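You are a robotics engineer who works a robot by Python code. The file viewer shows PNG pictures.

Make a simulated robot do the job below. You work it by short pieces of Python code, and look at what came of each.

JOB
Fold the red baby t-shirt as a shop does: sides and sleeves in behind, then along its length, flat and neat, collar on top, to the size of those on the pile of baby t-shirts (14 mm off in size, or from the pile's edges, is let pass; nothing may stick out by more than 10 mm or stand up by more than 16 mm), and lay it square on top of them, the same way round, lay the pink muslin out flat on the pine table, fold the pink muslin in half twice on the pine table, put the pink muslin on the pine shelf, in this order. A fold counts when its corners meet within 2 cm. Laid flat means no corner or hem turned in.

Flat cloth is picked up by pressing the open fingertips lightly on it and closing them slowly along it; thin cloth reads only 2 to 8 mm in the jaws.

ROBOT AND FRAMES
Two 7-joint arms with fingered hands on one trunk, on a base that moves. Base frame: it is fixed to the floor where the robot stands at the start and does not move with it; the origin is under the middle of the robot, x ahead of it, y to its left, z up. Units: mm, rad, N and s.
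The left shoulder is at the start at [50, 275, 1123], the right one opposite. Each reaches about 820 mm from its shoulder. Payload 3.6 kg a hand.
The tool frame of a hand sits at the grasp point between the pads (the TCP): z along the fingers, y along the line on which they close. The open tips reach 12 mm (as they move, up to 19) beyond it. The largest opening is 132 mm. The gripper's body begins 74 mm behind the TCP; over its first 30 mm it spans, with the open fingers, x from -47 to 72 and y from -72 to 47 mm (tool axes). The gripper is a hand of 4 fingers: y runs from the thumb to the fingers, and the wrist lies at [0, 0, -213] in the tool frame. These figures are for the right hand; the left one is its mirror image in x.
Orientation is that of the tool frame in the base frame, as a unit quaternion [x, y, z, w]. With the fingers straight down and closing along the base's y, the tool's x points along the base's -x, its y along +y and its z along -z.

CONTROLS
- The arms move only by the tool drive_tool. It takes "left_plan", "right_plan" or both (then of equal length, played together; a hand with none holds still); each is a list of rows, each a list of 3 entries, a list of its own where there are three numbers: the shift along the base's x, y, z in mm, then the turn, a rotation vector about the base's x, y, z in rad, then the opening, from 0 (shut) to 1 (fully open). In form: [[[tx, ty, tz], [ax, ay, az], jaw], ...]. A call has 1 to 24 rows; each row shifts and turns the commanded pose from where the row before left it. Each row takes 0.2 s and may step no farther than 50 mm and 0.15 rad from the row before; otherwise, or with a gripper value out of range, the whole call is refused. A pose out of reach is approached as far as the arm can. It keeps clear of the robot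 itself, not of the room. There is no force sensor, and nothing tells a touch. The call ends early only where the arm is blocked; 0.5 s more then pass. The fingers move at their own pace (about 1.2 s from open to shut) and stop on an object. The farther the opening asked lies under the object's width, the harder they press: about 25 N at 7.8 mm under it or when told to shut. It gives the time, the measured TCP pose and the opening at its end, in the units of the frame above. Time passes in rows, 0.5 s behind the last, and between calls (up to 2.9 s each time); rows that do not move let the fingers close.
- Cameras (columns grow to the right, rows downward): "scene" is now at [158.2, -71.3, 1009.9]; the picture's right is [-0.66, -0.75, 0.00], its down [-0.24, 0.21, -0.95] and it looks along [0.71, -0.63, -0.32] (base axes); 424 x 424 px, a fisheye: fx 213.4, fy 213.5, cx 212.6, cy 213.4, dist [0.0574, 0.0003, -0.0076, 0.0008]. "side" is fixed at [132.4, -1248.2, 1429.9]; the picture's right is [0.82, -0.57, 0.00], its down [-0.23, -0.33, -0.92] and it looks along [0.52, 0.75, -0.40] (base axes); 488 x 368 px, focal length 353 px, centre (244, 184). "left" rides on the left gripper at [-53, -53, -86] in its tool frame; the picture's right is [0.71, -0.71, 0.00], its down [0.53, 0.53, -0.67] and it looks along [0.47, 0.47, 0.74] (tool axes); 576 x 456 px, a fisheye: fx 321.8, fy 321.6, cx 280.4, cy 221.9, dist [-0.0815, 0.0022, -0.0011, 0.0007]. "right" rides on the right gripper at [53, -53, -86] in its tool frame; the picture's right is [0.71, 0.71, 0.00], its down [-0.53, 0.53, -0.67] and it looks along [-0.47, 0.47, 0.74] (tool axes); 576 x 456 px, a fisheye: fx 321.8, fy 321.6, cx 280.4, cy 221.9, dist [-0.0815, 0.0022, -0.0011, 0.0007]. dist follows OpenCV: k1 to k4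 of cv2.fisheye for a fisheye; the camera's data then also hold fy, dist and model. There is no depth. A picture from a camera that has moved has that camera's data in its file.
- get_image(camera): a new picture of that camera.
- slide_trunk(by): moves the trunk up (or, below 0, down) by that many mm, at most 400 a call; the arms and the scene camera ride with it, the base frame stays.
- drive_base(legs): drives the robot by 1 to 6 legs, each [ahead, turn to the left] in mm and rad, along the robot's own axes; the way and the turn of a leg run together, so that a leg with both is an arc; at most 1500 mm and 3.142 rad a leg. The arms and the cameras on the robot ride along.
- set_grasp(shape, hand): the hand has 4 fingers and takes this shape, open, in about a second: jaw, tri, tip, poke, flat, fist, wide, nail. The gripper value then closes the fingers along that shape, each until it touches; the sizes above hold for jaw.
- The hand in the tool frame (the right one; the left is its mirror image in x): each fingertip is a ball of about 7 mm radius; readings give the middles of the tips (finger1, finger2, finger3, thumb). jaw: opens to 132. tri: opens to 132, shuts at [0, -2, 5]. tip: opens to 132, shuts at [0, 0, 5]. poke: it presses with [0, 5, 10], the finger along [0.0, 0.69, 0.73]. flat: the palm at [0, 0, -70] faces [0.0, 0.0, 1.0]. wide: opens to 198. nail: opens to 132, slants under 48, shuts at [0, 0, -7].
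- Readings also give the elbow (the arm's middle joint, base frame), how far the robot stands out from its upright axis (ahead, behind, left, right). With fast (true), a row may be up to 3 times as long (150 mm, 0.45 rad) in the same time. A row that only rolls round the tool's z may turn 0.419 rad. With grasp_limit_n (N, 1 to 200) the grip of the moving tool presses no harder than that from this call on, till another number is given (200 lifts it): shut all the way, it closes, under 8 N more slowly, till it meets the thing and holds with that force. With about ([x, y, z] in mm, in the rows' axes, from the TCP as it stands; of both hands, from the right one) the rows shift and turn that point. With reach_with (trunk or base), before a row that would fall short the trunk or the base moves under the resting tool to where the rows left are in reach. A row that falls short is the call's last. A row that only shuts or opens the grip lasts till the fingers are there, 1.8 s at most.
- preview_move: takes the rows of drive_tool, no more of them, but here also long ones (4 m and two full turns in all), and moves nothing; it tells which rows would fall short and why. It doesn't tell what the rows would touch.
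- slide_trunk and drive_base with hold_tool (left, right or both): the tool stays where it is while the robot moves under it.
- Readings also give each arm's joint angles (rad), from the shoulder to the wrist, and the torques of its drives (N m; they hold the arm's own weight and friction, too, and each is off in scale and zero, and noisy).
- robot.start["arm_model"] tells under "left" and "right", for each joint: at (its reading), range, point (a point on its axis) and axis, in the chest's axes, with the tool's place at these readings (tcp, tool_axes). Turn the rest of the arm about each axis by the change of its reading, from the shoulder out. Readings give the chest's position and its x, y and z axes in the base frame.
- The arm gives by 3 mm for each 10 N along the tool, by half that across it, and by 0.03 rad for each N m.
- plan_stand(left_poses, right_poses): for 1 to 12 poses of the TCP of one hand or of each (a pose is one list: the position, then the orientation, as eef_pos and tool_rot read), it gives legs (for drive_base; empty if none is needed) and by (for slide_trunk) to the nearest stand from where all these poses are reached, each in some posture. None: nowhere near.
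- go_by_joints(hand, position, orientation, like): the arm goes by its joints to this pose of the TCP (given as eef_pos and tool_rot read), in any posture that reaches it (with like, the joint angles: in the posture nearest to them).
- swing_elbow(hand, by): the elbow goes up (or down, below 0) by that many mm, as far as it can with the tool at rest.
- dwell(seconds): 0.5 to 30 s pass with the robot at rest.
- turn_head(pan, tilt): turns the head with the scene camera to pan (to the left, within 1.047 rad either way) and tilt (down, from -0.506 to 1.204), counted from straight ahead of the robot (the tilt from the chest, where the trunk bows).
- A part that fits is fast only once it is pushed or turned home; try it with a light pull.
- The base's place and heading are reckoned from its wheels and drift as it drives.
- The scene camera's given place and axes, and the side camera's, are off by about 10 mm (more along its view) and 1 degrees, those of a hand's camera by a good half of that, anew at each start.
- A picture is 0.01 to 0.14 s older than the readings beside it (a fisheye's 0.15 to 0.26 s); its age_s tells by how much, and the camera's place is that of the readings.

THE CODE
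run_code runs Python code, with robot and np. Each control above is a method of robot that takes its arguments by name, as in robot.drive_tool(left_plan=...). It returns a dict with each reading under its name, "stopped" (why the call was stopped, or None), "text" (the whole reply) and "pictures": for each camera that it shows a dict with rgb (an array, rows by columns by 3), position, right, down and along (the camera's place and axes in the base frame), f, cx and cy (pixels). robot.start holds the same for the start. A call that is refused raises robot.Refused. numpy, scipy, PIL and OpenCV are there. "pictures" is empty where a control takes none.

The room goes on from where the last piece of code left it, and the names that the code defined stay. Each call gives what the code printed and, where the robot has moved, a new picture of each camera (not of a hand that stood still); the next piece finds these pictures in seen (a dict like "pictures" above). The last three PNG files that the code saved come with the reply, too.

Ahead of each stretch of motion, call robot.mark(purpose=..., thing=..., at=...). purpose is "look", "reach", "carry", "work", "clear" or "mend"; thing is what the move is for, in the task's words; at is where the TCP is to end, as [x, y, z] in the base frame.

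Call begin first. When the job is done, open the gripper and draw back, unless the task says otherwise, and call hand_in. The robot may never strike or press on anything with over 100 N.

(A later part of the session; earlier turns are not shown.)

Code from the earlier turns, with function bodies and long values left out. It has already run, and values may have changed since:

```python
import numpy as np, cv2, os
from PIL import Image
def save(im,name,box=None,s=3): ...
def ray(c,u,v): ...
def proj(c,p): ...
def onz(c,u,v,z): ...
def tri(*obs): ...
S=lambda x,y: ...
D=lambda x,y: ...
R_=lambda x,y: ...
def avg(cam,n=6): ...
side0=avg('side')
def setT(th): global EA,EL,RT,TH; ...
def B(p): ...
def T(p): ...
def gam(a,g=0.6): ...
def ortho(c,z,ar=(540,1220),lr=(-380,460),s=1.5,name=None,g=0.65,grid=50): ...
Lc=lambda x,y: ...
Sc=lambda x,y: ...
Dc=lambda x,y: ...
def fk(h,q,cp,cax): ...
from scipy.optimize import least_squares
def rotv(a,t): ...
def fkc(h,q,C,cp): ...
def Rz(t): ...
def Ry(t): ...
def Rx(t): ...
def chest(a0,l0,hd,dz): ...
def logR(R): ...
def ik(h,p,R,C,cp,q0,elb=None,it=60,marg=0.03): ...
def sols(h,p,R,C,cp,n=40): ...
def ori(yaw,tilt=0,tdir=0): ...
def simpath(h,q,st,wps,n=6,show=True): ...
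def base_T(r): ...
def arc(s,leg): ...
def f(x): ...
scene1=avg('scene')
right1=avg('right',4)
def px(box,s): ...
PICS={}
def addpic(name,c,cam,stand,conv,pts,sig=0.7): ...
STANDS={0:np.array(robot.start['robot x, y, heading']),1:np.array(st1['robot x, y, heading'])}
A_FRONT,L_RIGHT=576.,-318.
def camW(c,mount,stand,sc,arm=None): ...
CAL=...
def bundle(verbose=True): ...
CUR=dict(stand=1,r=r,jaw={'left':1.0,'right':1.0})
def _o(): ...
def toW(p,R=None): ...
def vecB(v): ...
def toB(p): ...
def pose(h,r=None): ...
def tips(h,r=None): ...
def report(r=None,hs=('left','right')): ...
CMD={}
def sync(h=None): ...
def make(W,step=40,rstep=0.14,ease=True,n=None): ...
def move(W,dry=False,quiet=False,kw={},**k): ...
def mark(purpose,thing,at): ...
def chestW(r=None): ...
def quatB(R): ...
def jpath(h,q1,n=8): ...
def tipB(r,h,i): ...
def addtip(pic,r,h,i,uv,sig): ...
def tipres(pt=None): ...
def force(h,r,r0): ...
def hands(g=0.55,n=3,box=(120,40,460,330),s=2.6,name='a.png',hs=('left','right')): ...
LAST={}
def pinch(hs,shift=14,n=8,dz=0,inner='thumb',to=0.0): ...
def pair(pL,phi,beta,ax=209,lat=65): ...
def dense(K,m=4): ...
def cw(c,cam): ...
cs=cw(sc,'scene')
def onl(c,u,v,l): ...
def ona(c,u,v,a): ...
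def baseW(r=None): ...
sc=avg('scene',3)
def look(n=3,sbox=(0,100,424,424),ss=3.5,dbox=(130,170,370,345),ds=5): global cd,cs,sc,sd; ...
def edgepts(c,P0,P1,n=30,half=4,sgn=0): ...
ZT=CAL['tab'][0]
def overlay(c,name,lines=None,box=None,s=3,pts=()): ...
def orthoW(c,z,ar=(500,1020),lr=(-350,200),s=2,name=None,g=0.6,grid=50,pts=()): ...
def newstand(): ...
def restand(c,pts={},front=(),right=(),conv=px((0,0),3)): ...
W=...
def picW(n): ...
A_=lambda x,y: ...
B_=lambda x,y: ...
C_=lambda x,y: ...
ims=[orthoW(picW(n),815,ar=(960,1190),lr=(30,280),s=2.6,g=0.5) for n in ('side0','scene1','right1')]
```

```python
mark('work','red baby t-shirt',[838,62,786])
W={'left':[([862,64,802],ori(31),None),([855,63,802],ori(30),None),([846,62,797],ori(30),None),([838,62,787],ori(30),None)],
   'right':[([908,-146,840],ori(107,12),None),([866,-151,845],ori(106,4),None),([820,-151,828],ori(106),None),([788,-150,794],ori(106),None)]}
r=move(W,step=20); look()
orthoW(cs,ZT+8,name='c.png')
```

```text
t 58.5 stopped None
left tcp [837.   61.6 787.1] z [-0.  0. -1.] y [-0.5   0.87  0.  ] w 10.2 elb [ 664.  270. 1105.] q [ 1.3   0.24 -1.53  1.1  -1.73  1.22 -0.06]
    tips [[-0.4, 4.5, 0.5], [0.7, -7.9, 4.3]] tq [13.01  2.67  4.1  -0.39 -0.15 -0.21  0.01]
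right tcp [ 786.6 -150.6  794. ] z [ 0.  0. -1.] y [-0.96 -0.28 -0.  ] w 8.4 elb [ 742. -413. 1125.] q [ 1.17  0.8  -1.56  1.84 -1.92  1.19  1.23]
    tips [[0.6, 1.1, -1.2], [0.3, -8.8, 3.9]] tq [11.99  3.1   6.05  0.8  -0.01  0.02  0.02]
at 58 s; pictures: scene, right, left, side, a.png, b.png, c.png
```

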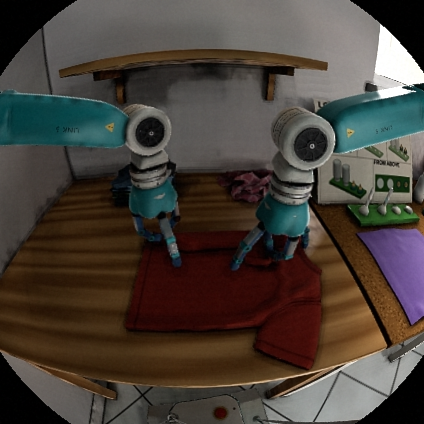

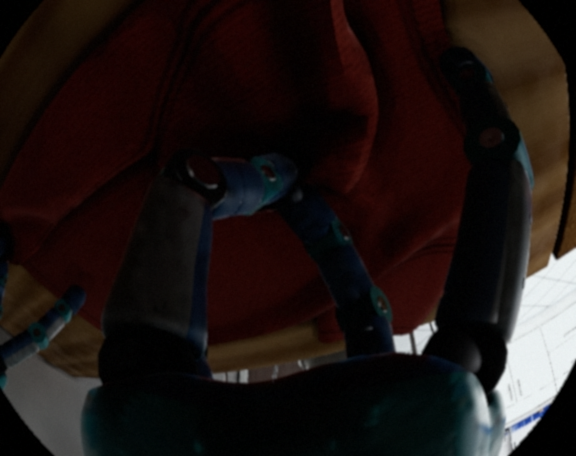

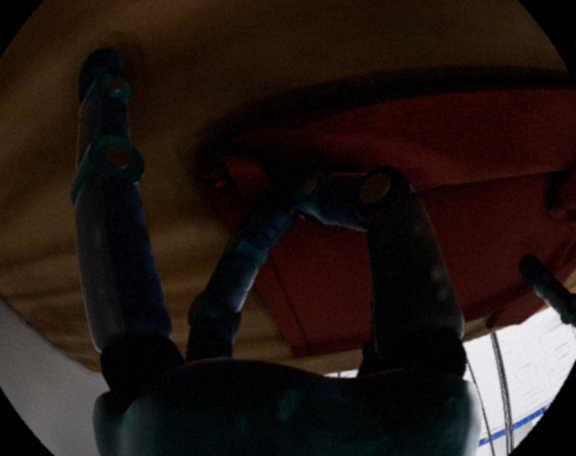

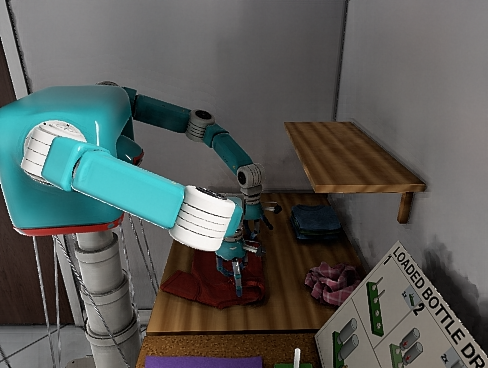

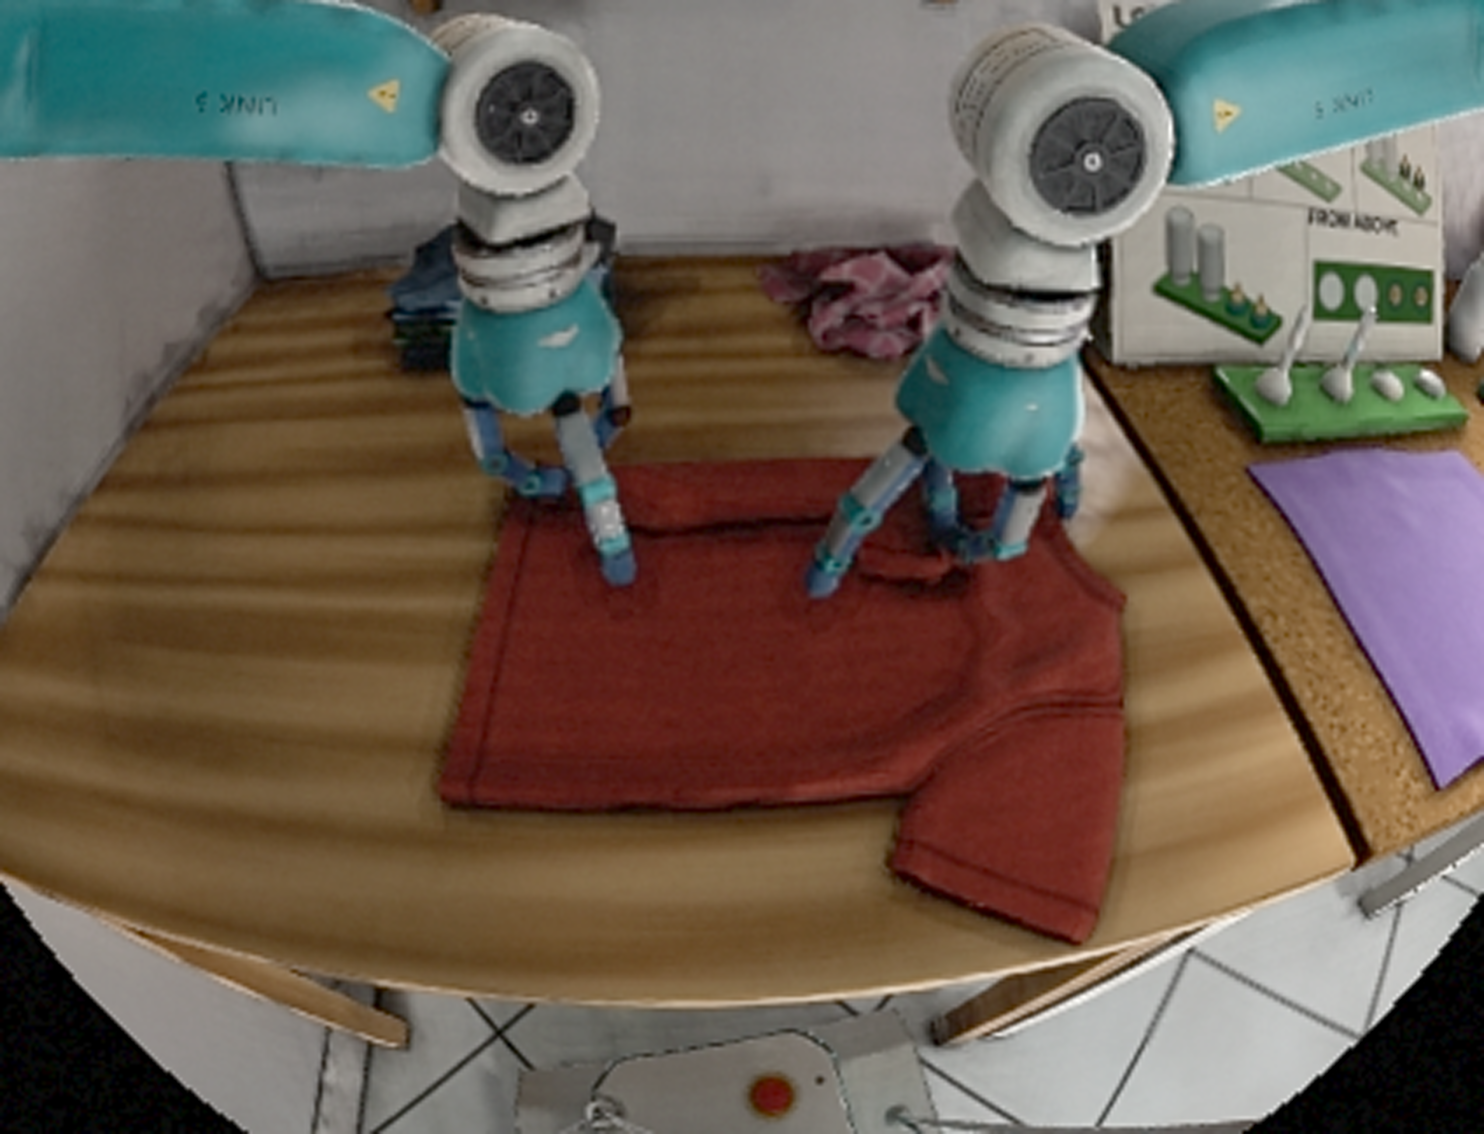

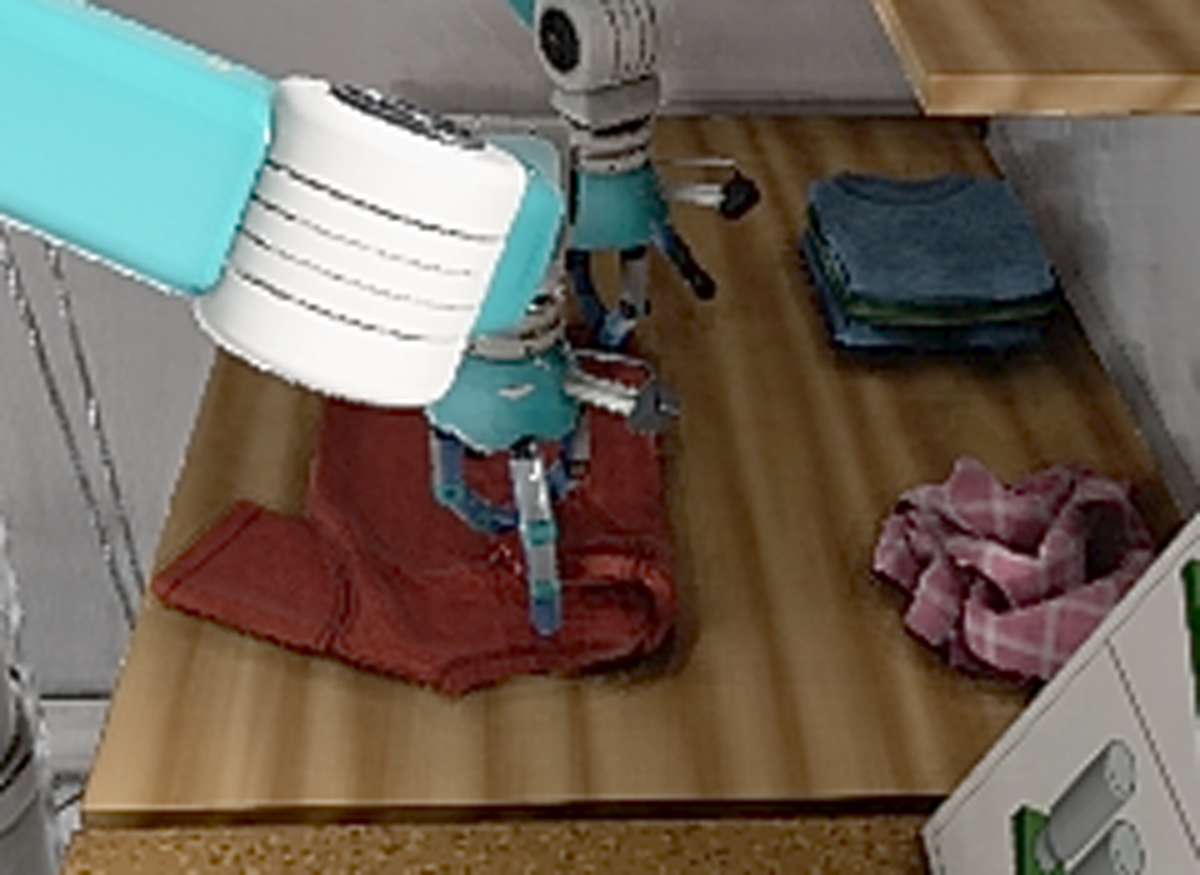

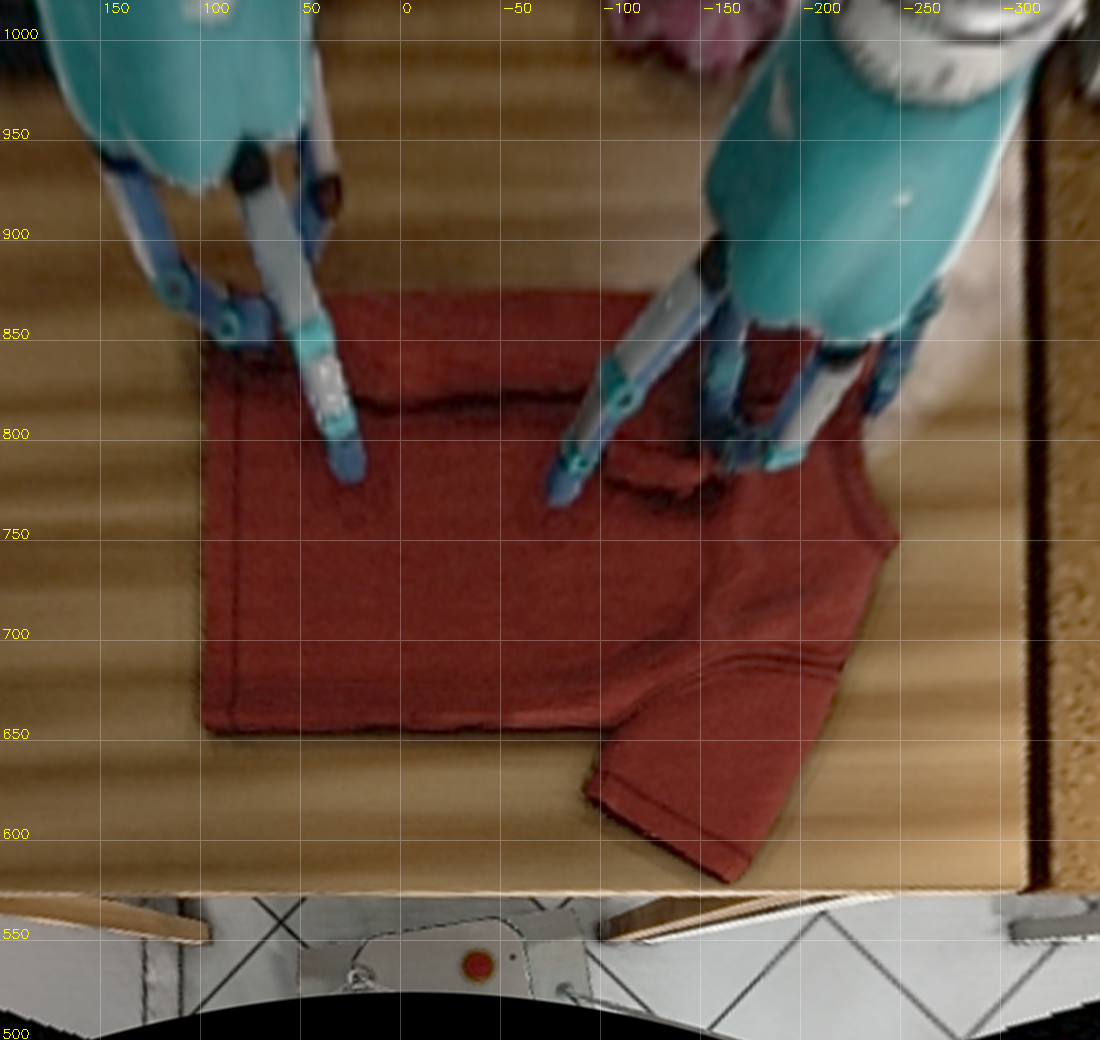

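```python
r0=CUR['r']
r=move({'left':[([836,62,778],None,None)],'right':[([785,-150,782],None,None)]},step=6)
for h in ('left','right'): print(force(h,r,r0))
mark('clear','red baby t-shirt',[828,74,790])
r=pinch(('left','right'),shift=-14,n=6,to=0.3)
hands(g=0.45,name='c.png'); look()
```

```text
t 59.8 stopped None
left tcp [834.4  62.2 777.6] z [-0.  0. -1.] y [-0.5   0.87  0.  ] w 10.2 elb [ 662.  269. 1100.] q [ 1.28  0.23 -1.54  1.09 -1.74  1.21 -0.06]
    tips [[-0.4, 4.5, 0.5], [0.7, -7.9, 4.3]] tq [13.61  1.95  3.97 -0.22 -0.04 -0.08  0.04]
right tcp [ 783.6 -150.6  781.8] z [ 0.  0. -1.] y [-0.96 -0.28 -0.  ] w 8.4 elb [ 740. -411. 1117.] q [ 1.15  0.78 -1.57  1.82 -1.94  1.18  1.23]
    tips [[0.6, 1.1, -1.2], [0.3, -8.8, 3.9]] tq [11.62  4.01  5.55  1.29  0.03  0.09  0.  ]
[ 0.54  0.57 -1.01]
[ 1.39  2.19 -1.65]
t 61.7 stopped None
left tcp [827.3  74.2 777.3] z [-0.  0. -1.] y [-0.5   0.87  0.  ] w 39.6 elb [ 661.  284. 1101.] q [ 1.28  0.28 -1.54  1.16 -1.75  1.2  -0.04]
    tips [[-0.3, 25.8, 5.3], [-0.2, -26.8, 5.6]] tq [13.35  1.92  4.31 -0.46 -0.04 -0.05 -0.01]
right tcp [ 770.3 -154.   782.4] z [ 0.  0. -1.] y [-0.96 -0.28 -0.  ] w 39.0 elb [ 738. -417. 1116.] q [ 1.14  0.8  -1.58  1.87 -1.97  1.18  1.27]
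    tips [[-0.5, 25.7, 5.5], [-0.4, -27.2, 5.3]] tq [12.11  4.07  6.06  1.13  0.05  0.11 -0.05]
at 62 s; pictures: scene, right, left, side, c.png, a.png, b.png
```

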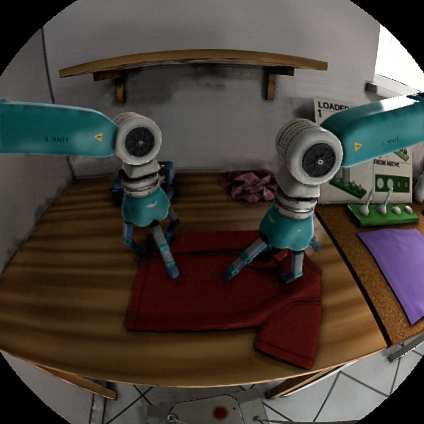

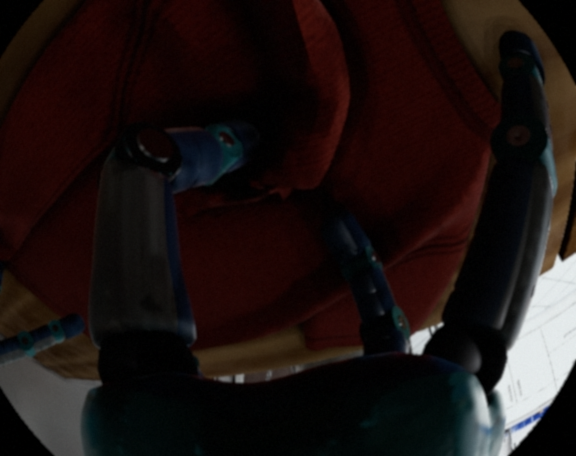

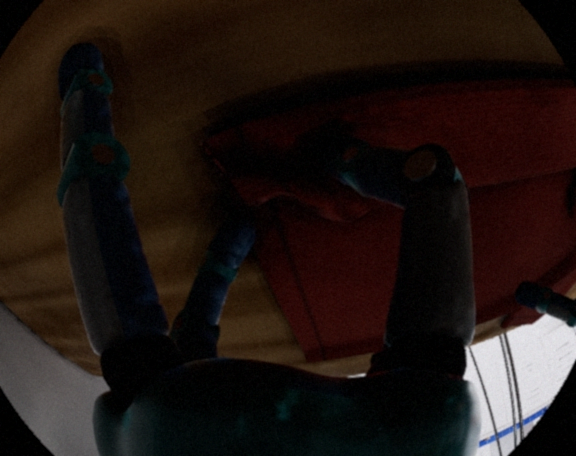

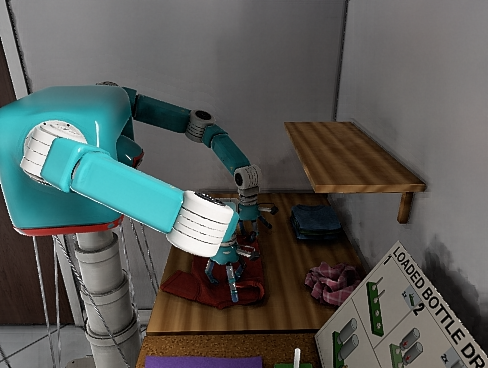

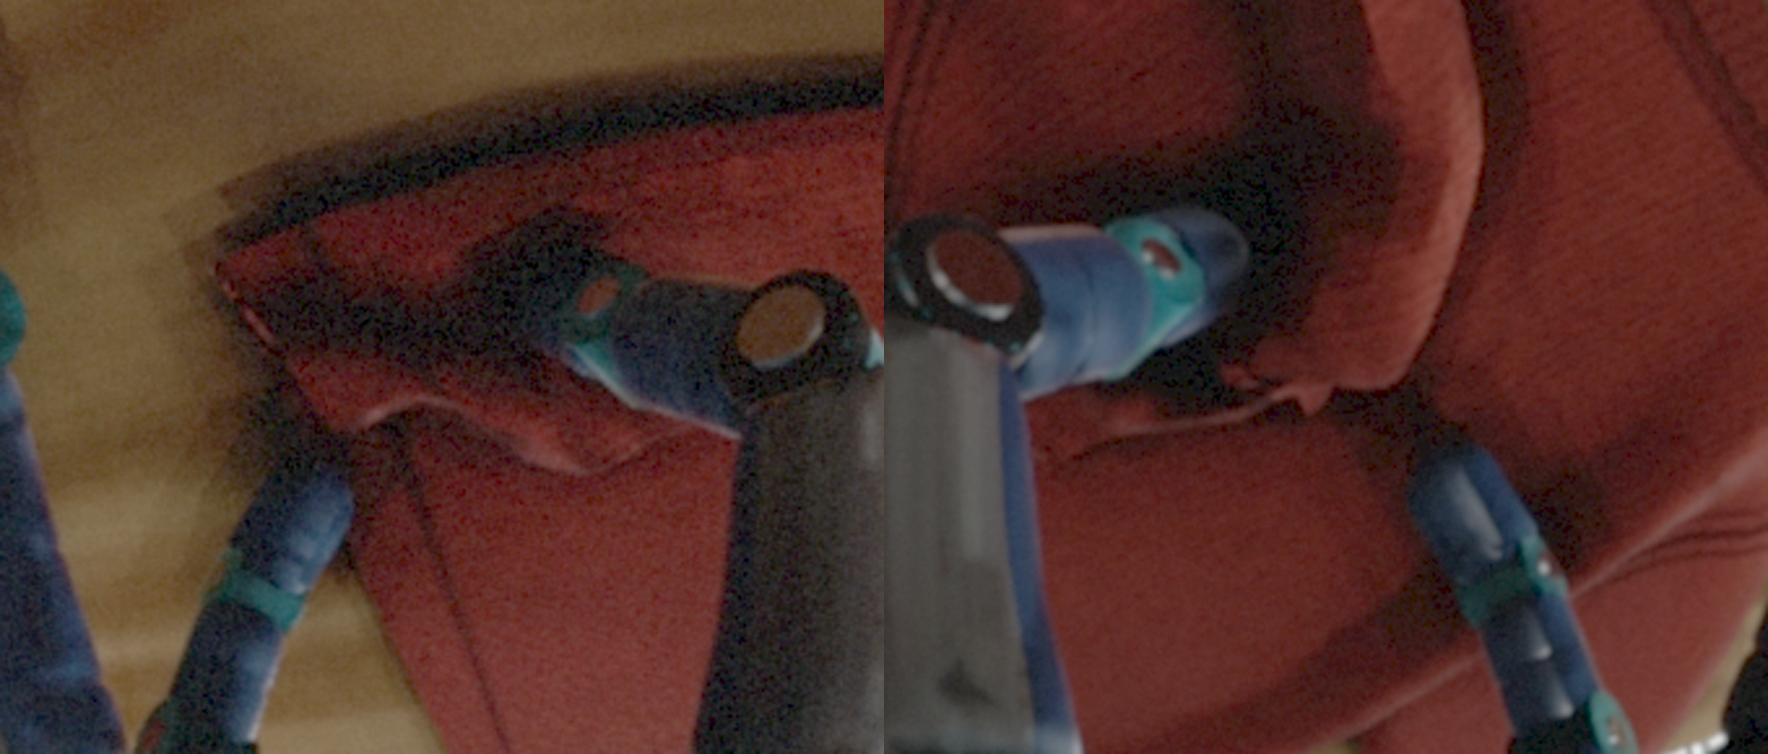

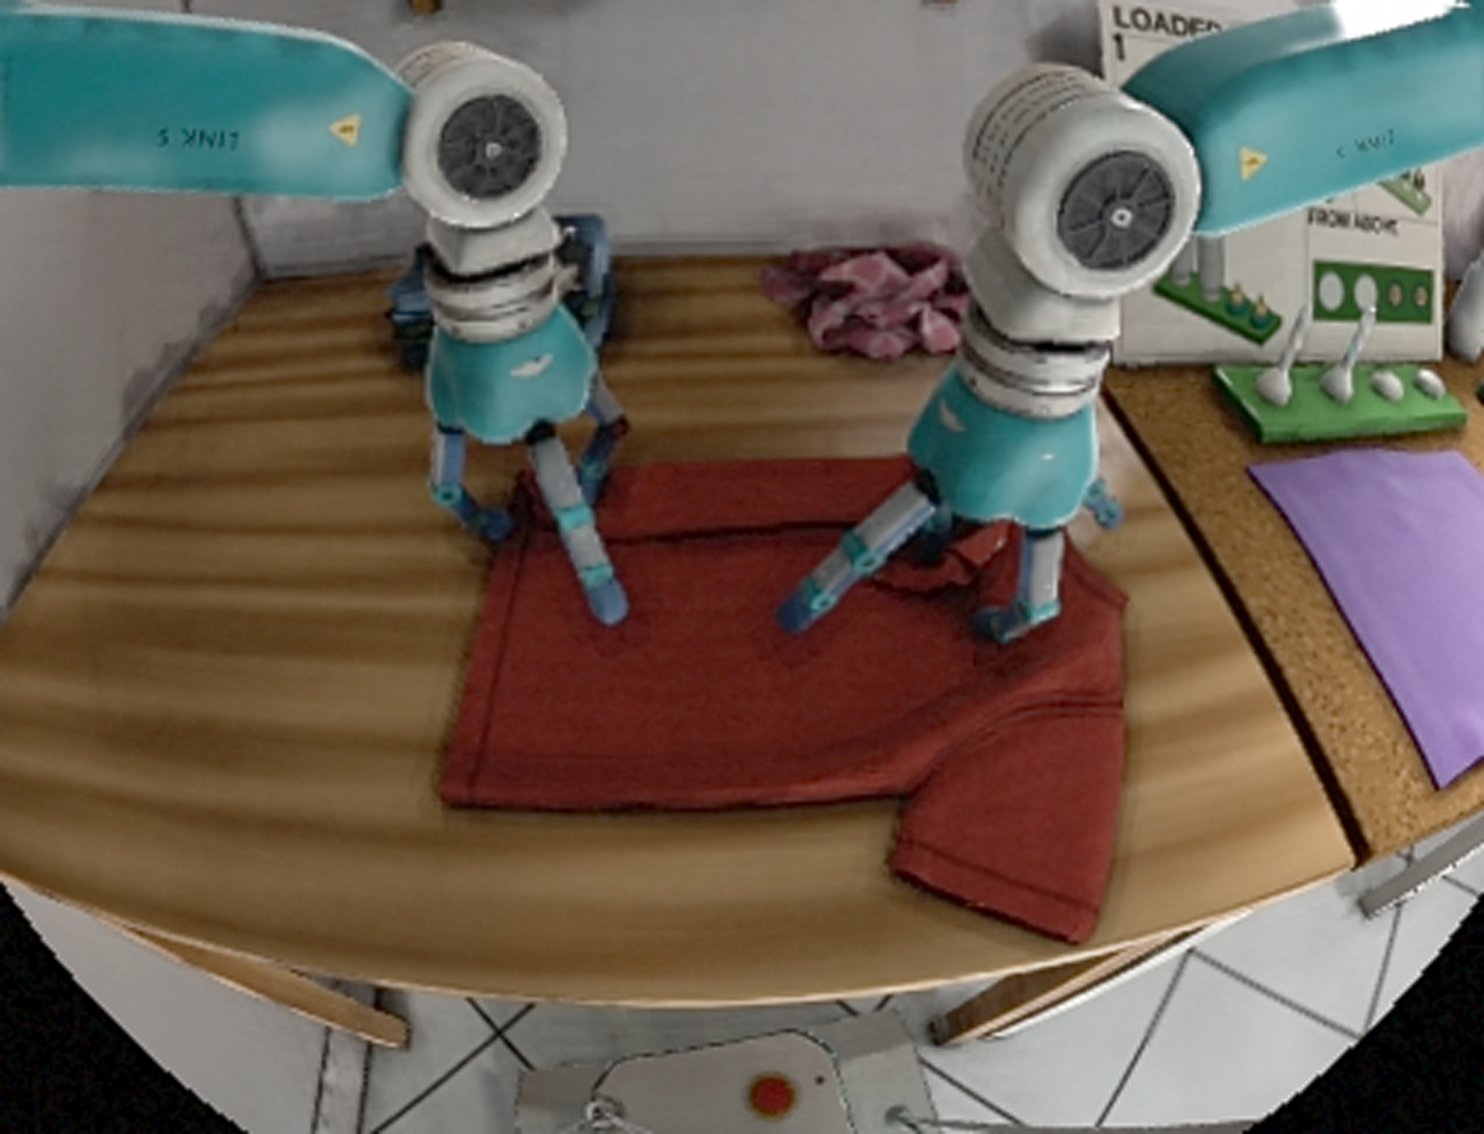

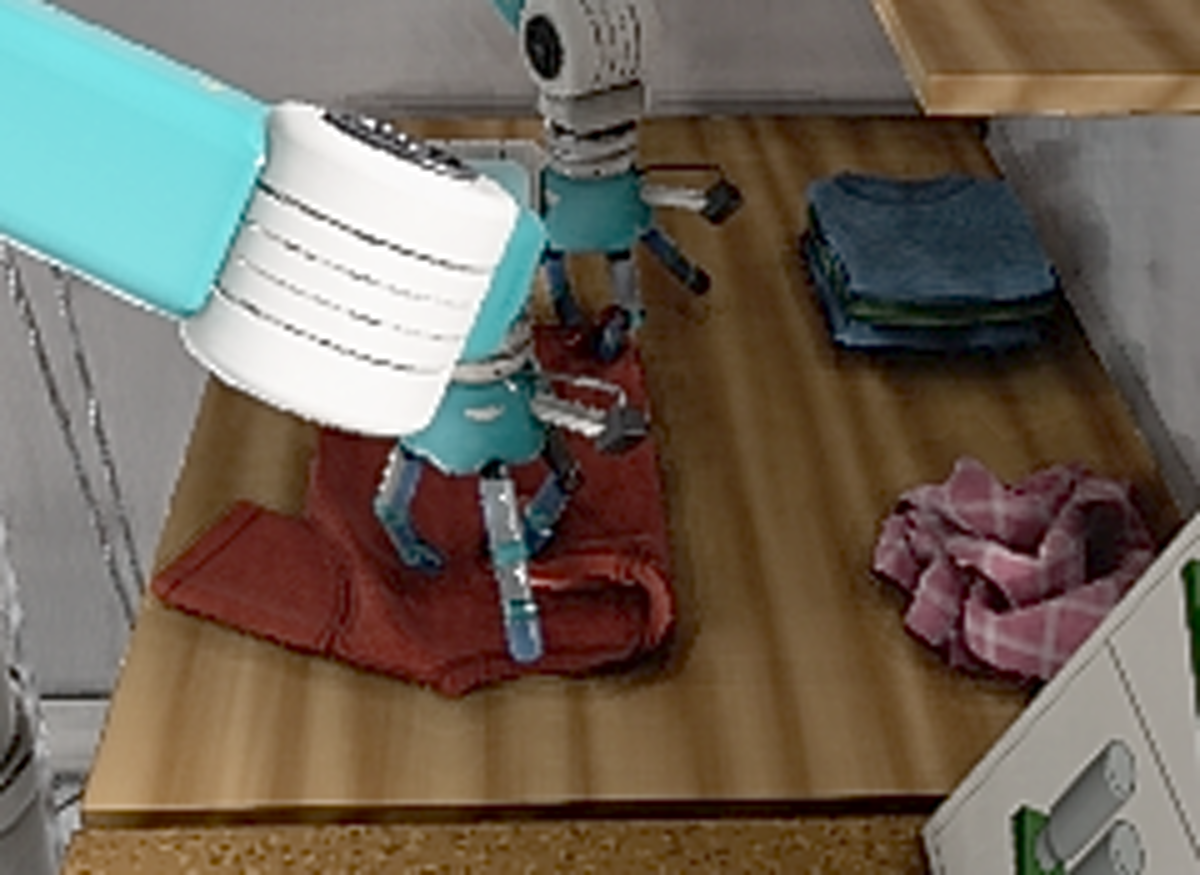

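```python
mark('clear','red baby t-shirt',[790,110,880])
r=move({'left':[([827,76,805],None,0.33),([800,120,880],ori(30),0.33)],'right':[([770,-154,812],None,0.33),([790,-200,885],ori(106),0.33)]},step=30)
hands(g=0.45,name='c.png',box=(0,0,576,330),s=1.6); look()
```

```text
t 63.4 stopped None
left tcp [797.9 119.5 880.3] z [-0.  0. -1.] y [-0.5   0.86  0.  ] w 44.4 elb [ 655.  361. 1166.] q [ 1.39  0.58 -1.47  1.6  -1.68  1.33  0.1 ]
    tips [[-0.5, 28.3, 5.2], [0.2, -28.4, 5.0]] tq [13.39  2.83  5.14 -0.59  0.02  0.01 -0.04]
right tcp [ 788.4 -200.5  884.7] z [-0.  0. -1.] y [-0.96 -0.28  0.  ] w 42.6 elb [ 725. -469. 1189.] q [ 1.28  1.06 -1.48  2.05 -1.75  1.27  1.16]
    tips [[-0.6, 28.1, 5.4], [0.5, -29.7, 4.6]] tq [11.65  4.4   6.34  0.04  0.18  0.17 -0.06]
at 64 s; pictures: scene, right, left, side, c.png, a.png, b.png
```

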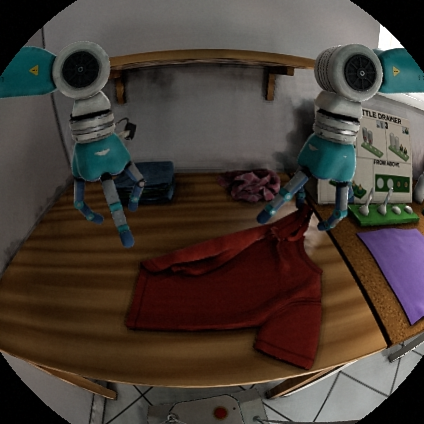

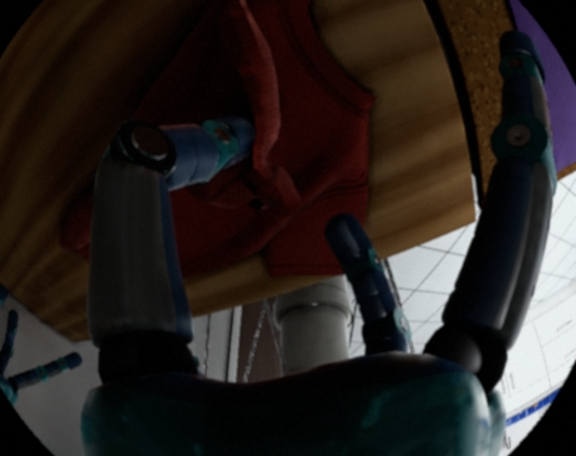

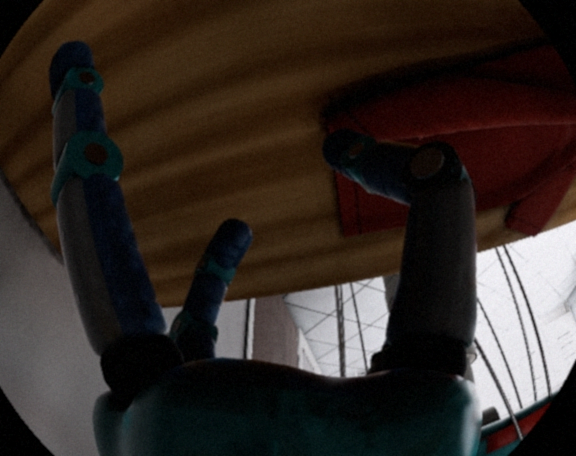

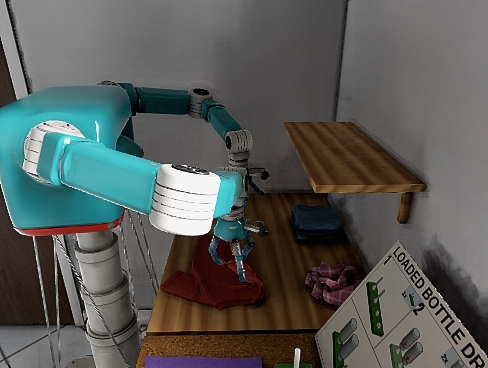

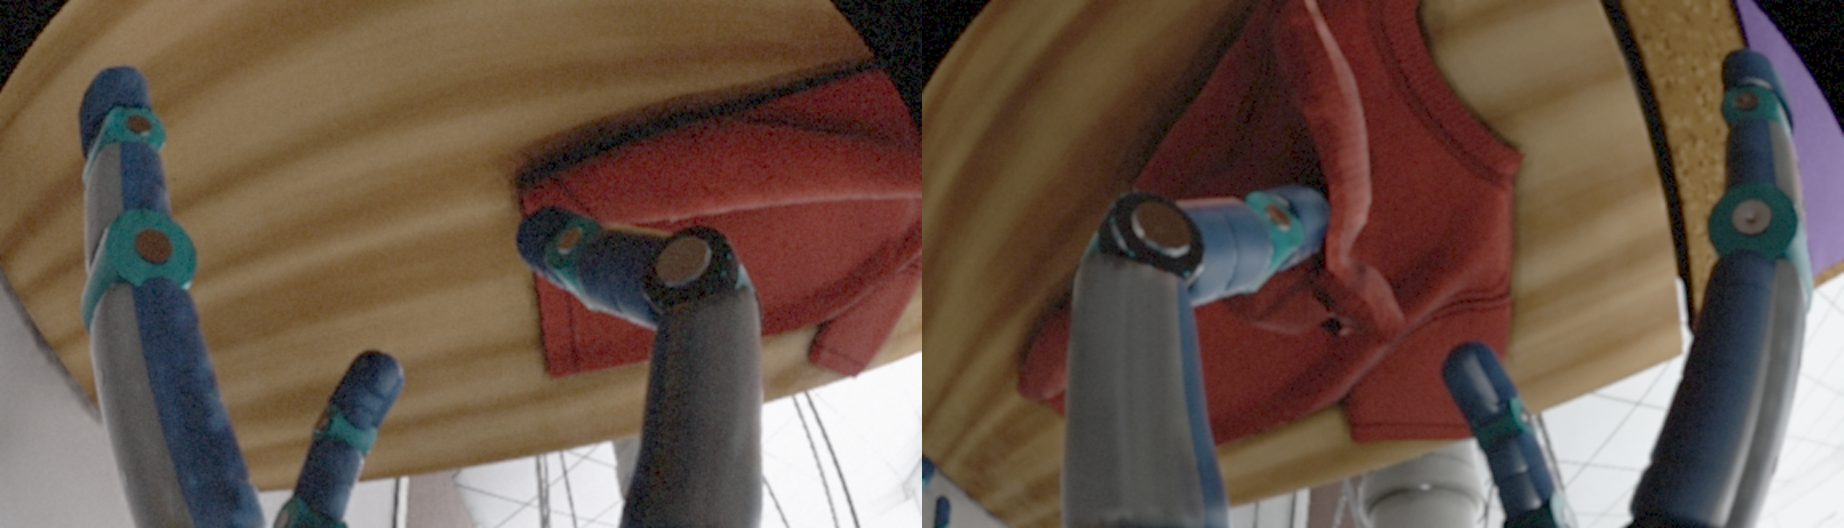

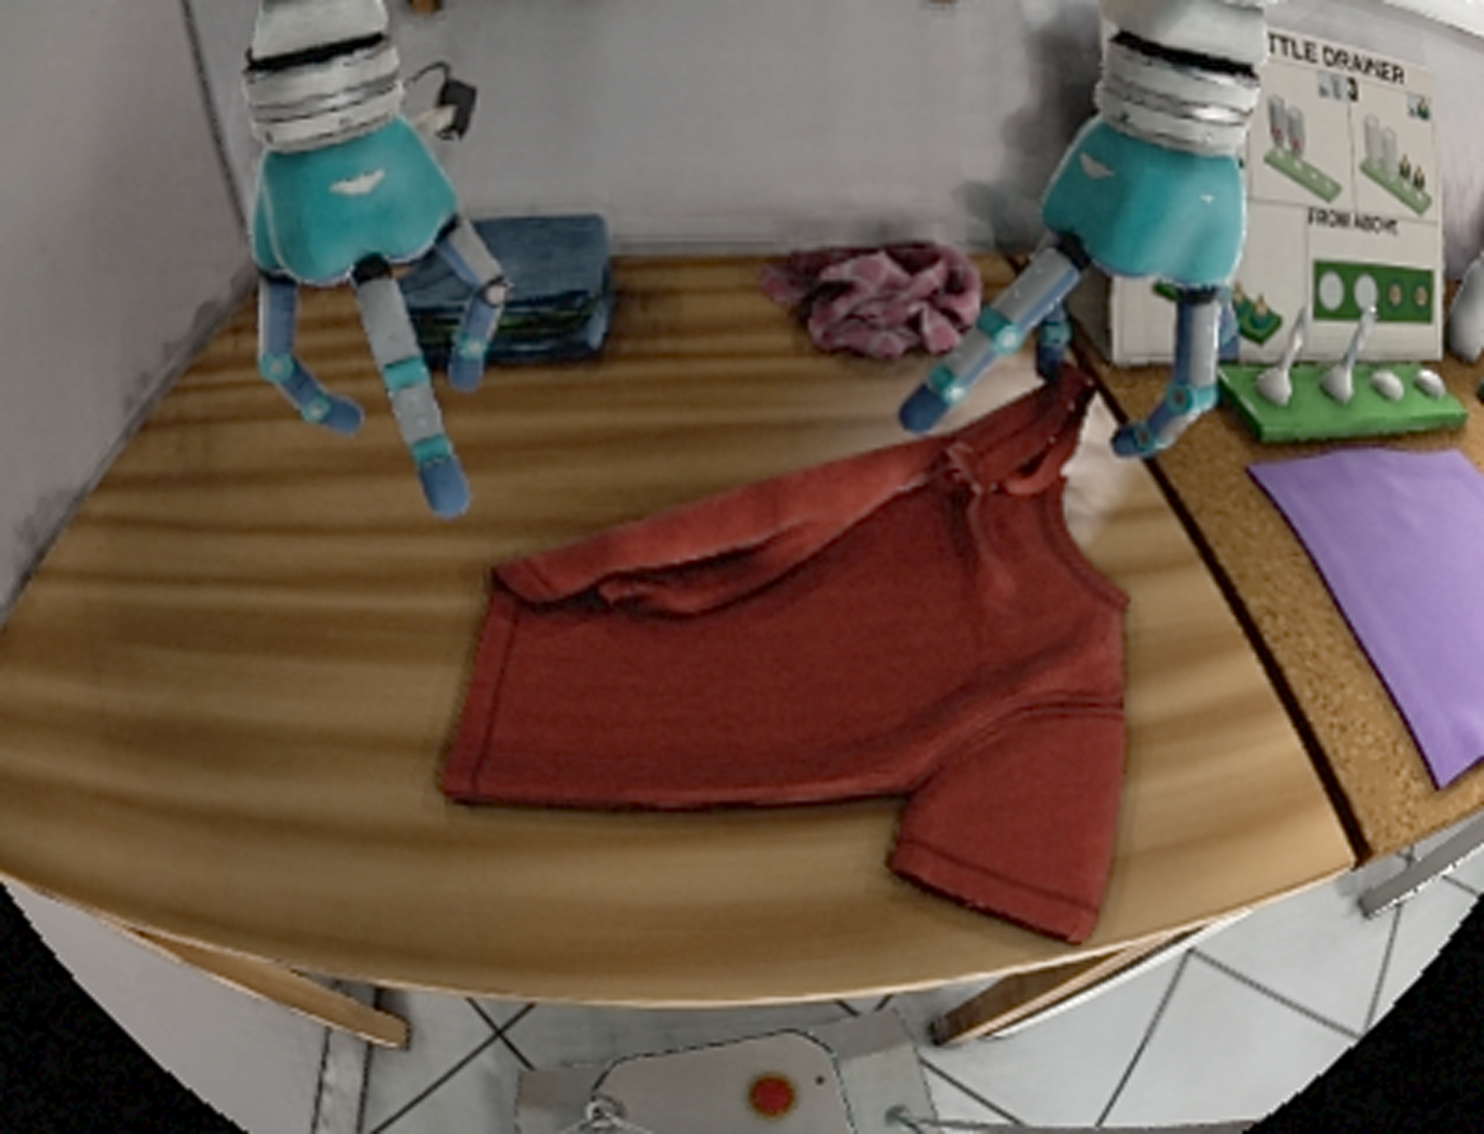

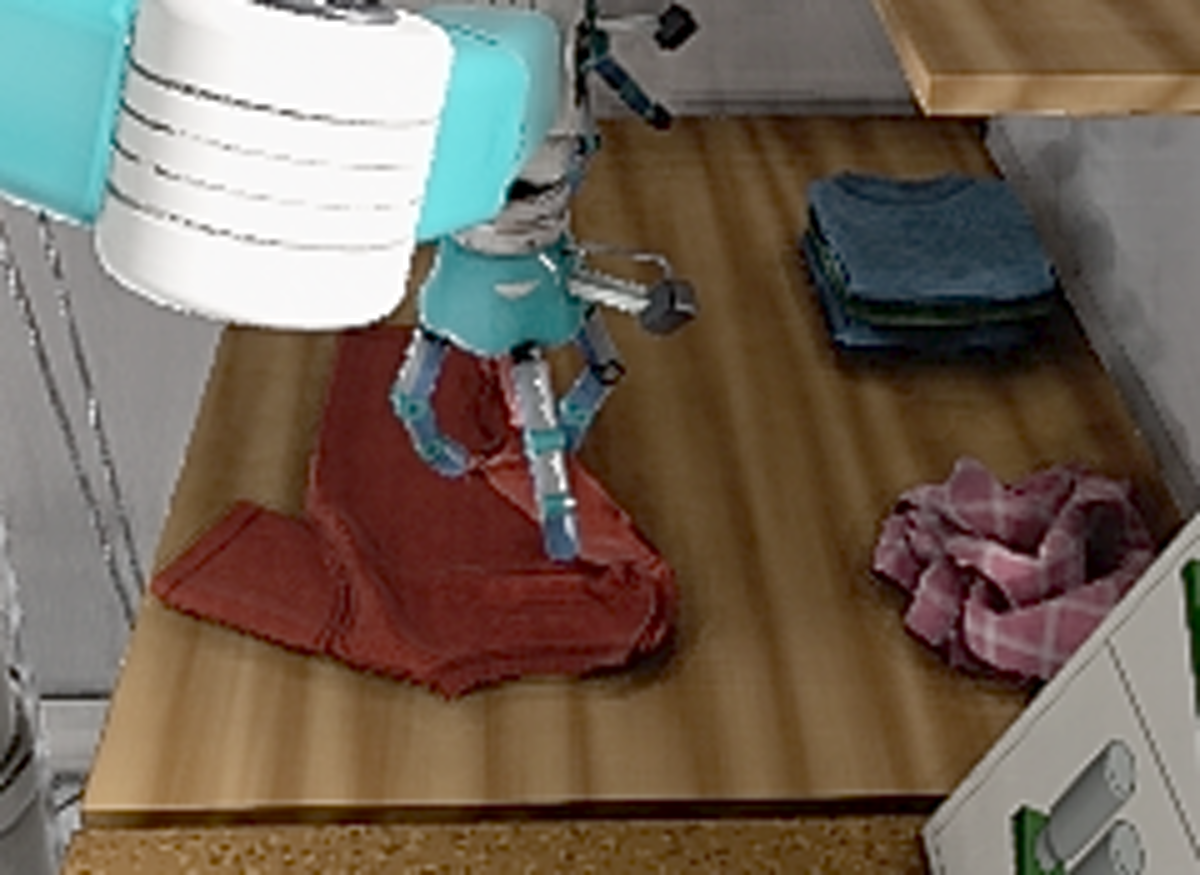

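```python
sc=avg('scene',8); cs=cw(sc,'scene'); save(gam(sc['rgb'],0.5),'a.png',(120,185,340,305),8)
c=avg('right',8); LAST['right']=c; save(gam(c['rgb'],0.45),'b.png',(40,0,400,300),4)
c=avg('left',10); LAST['left']=c; save(gam(c['rgb'],0.42),'c.png',(290,20,576,260),5)
```

```text
at 64 s; pictures: a.png, b.png, c.png
```

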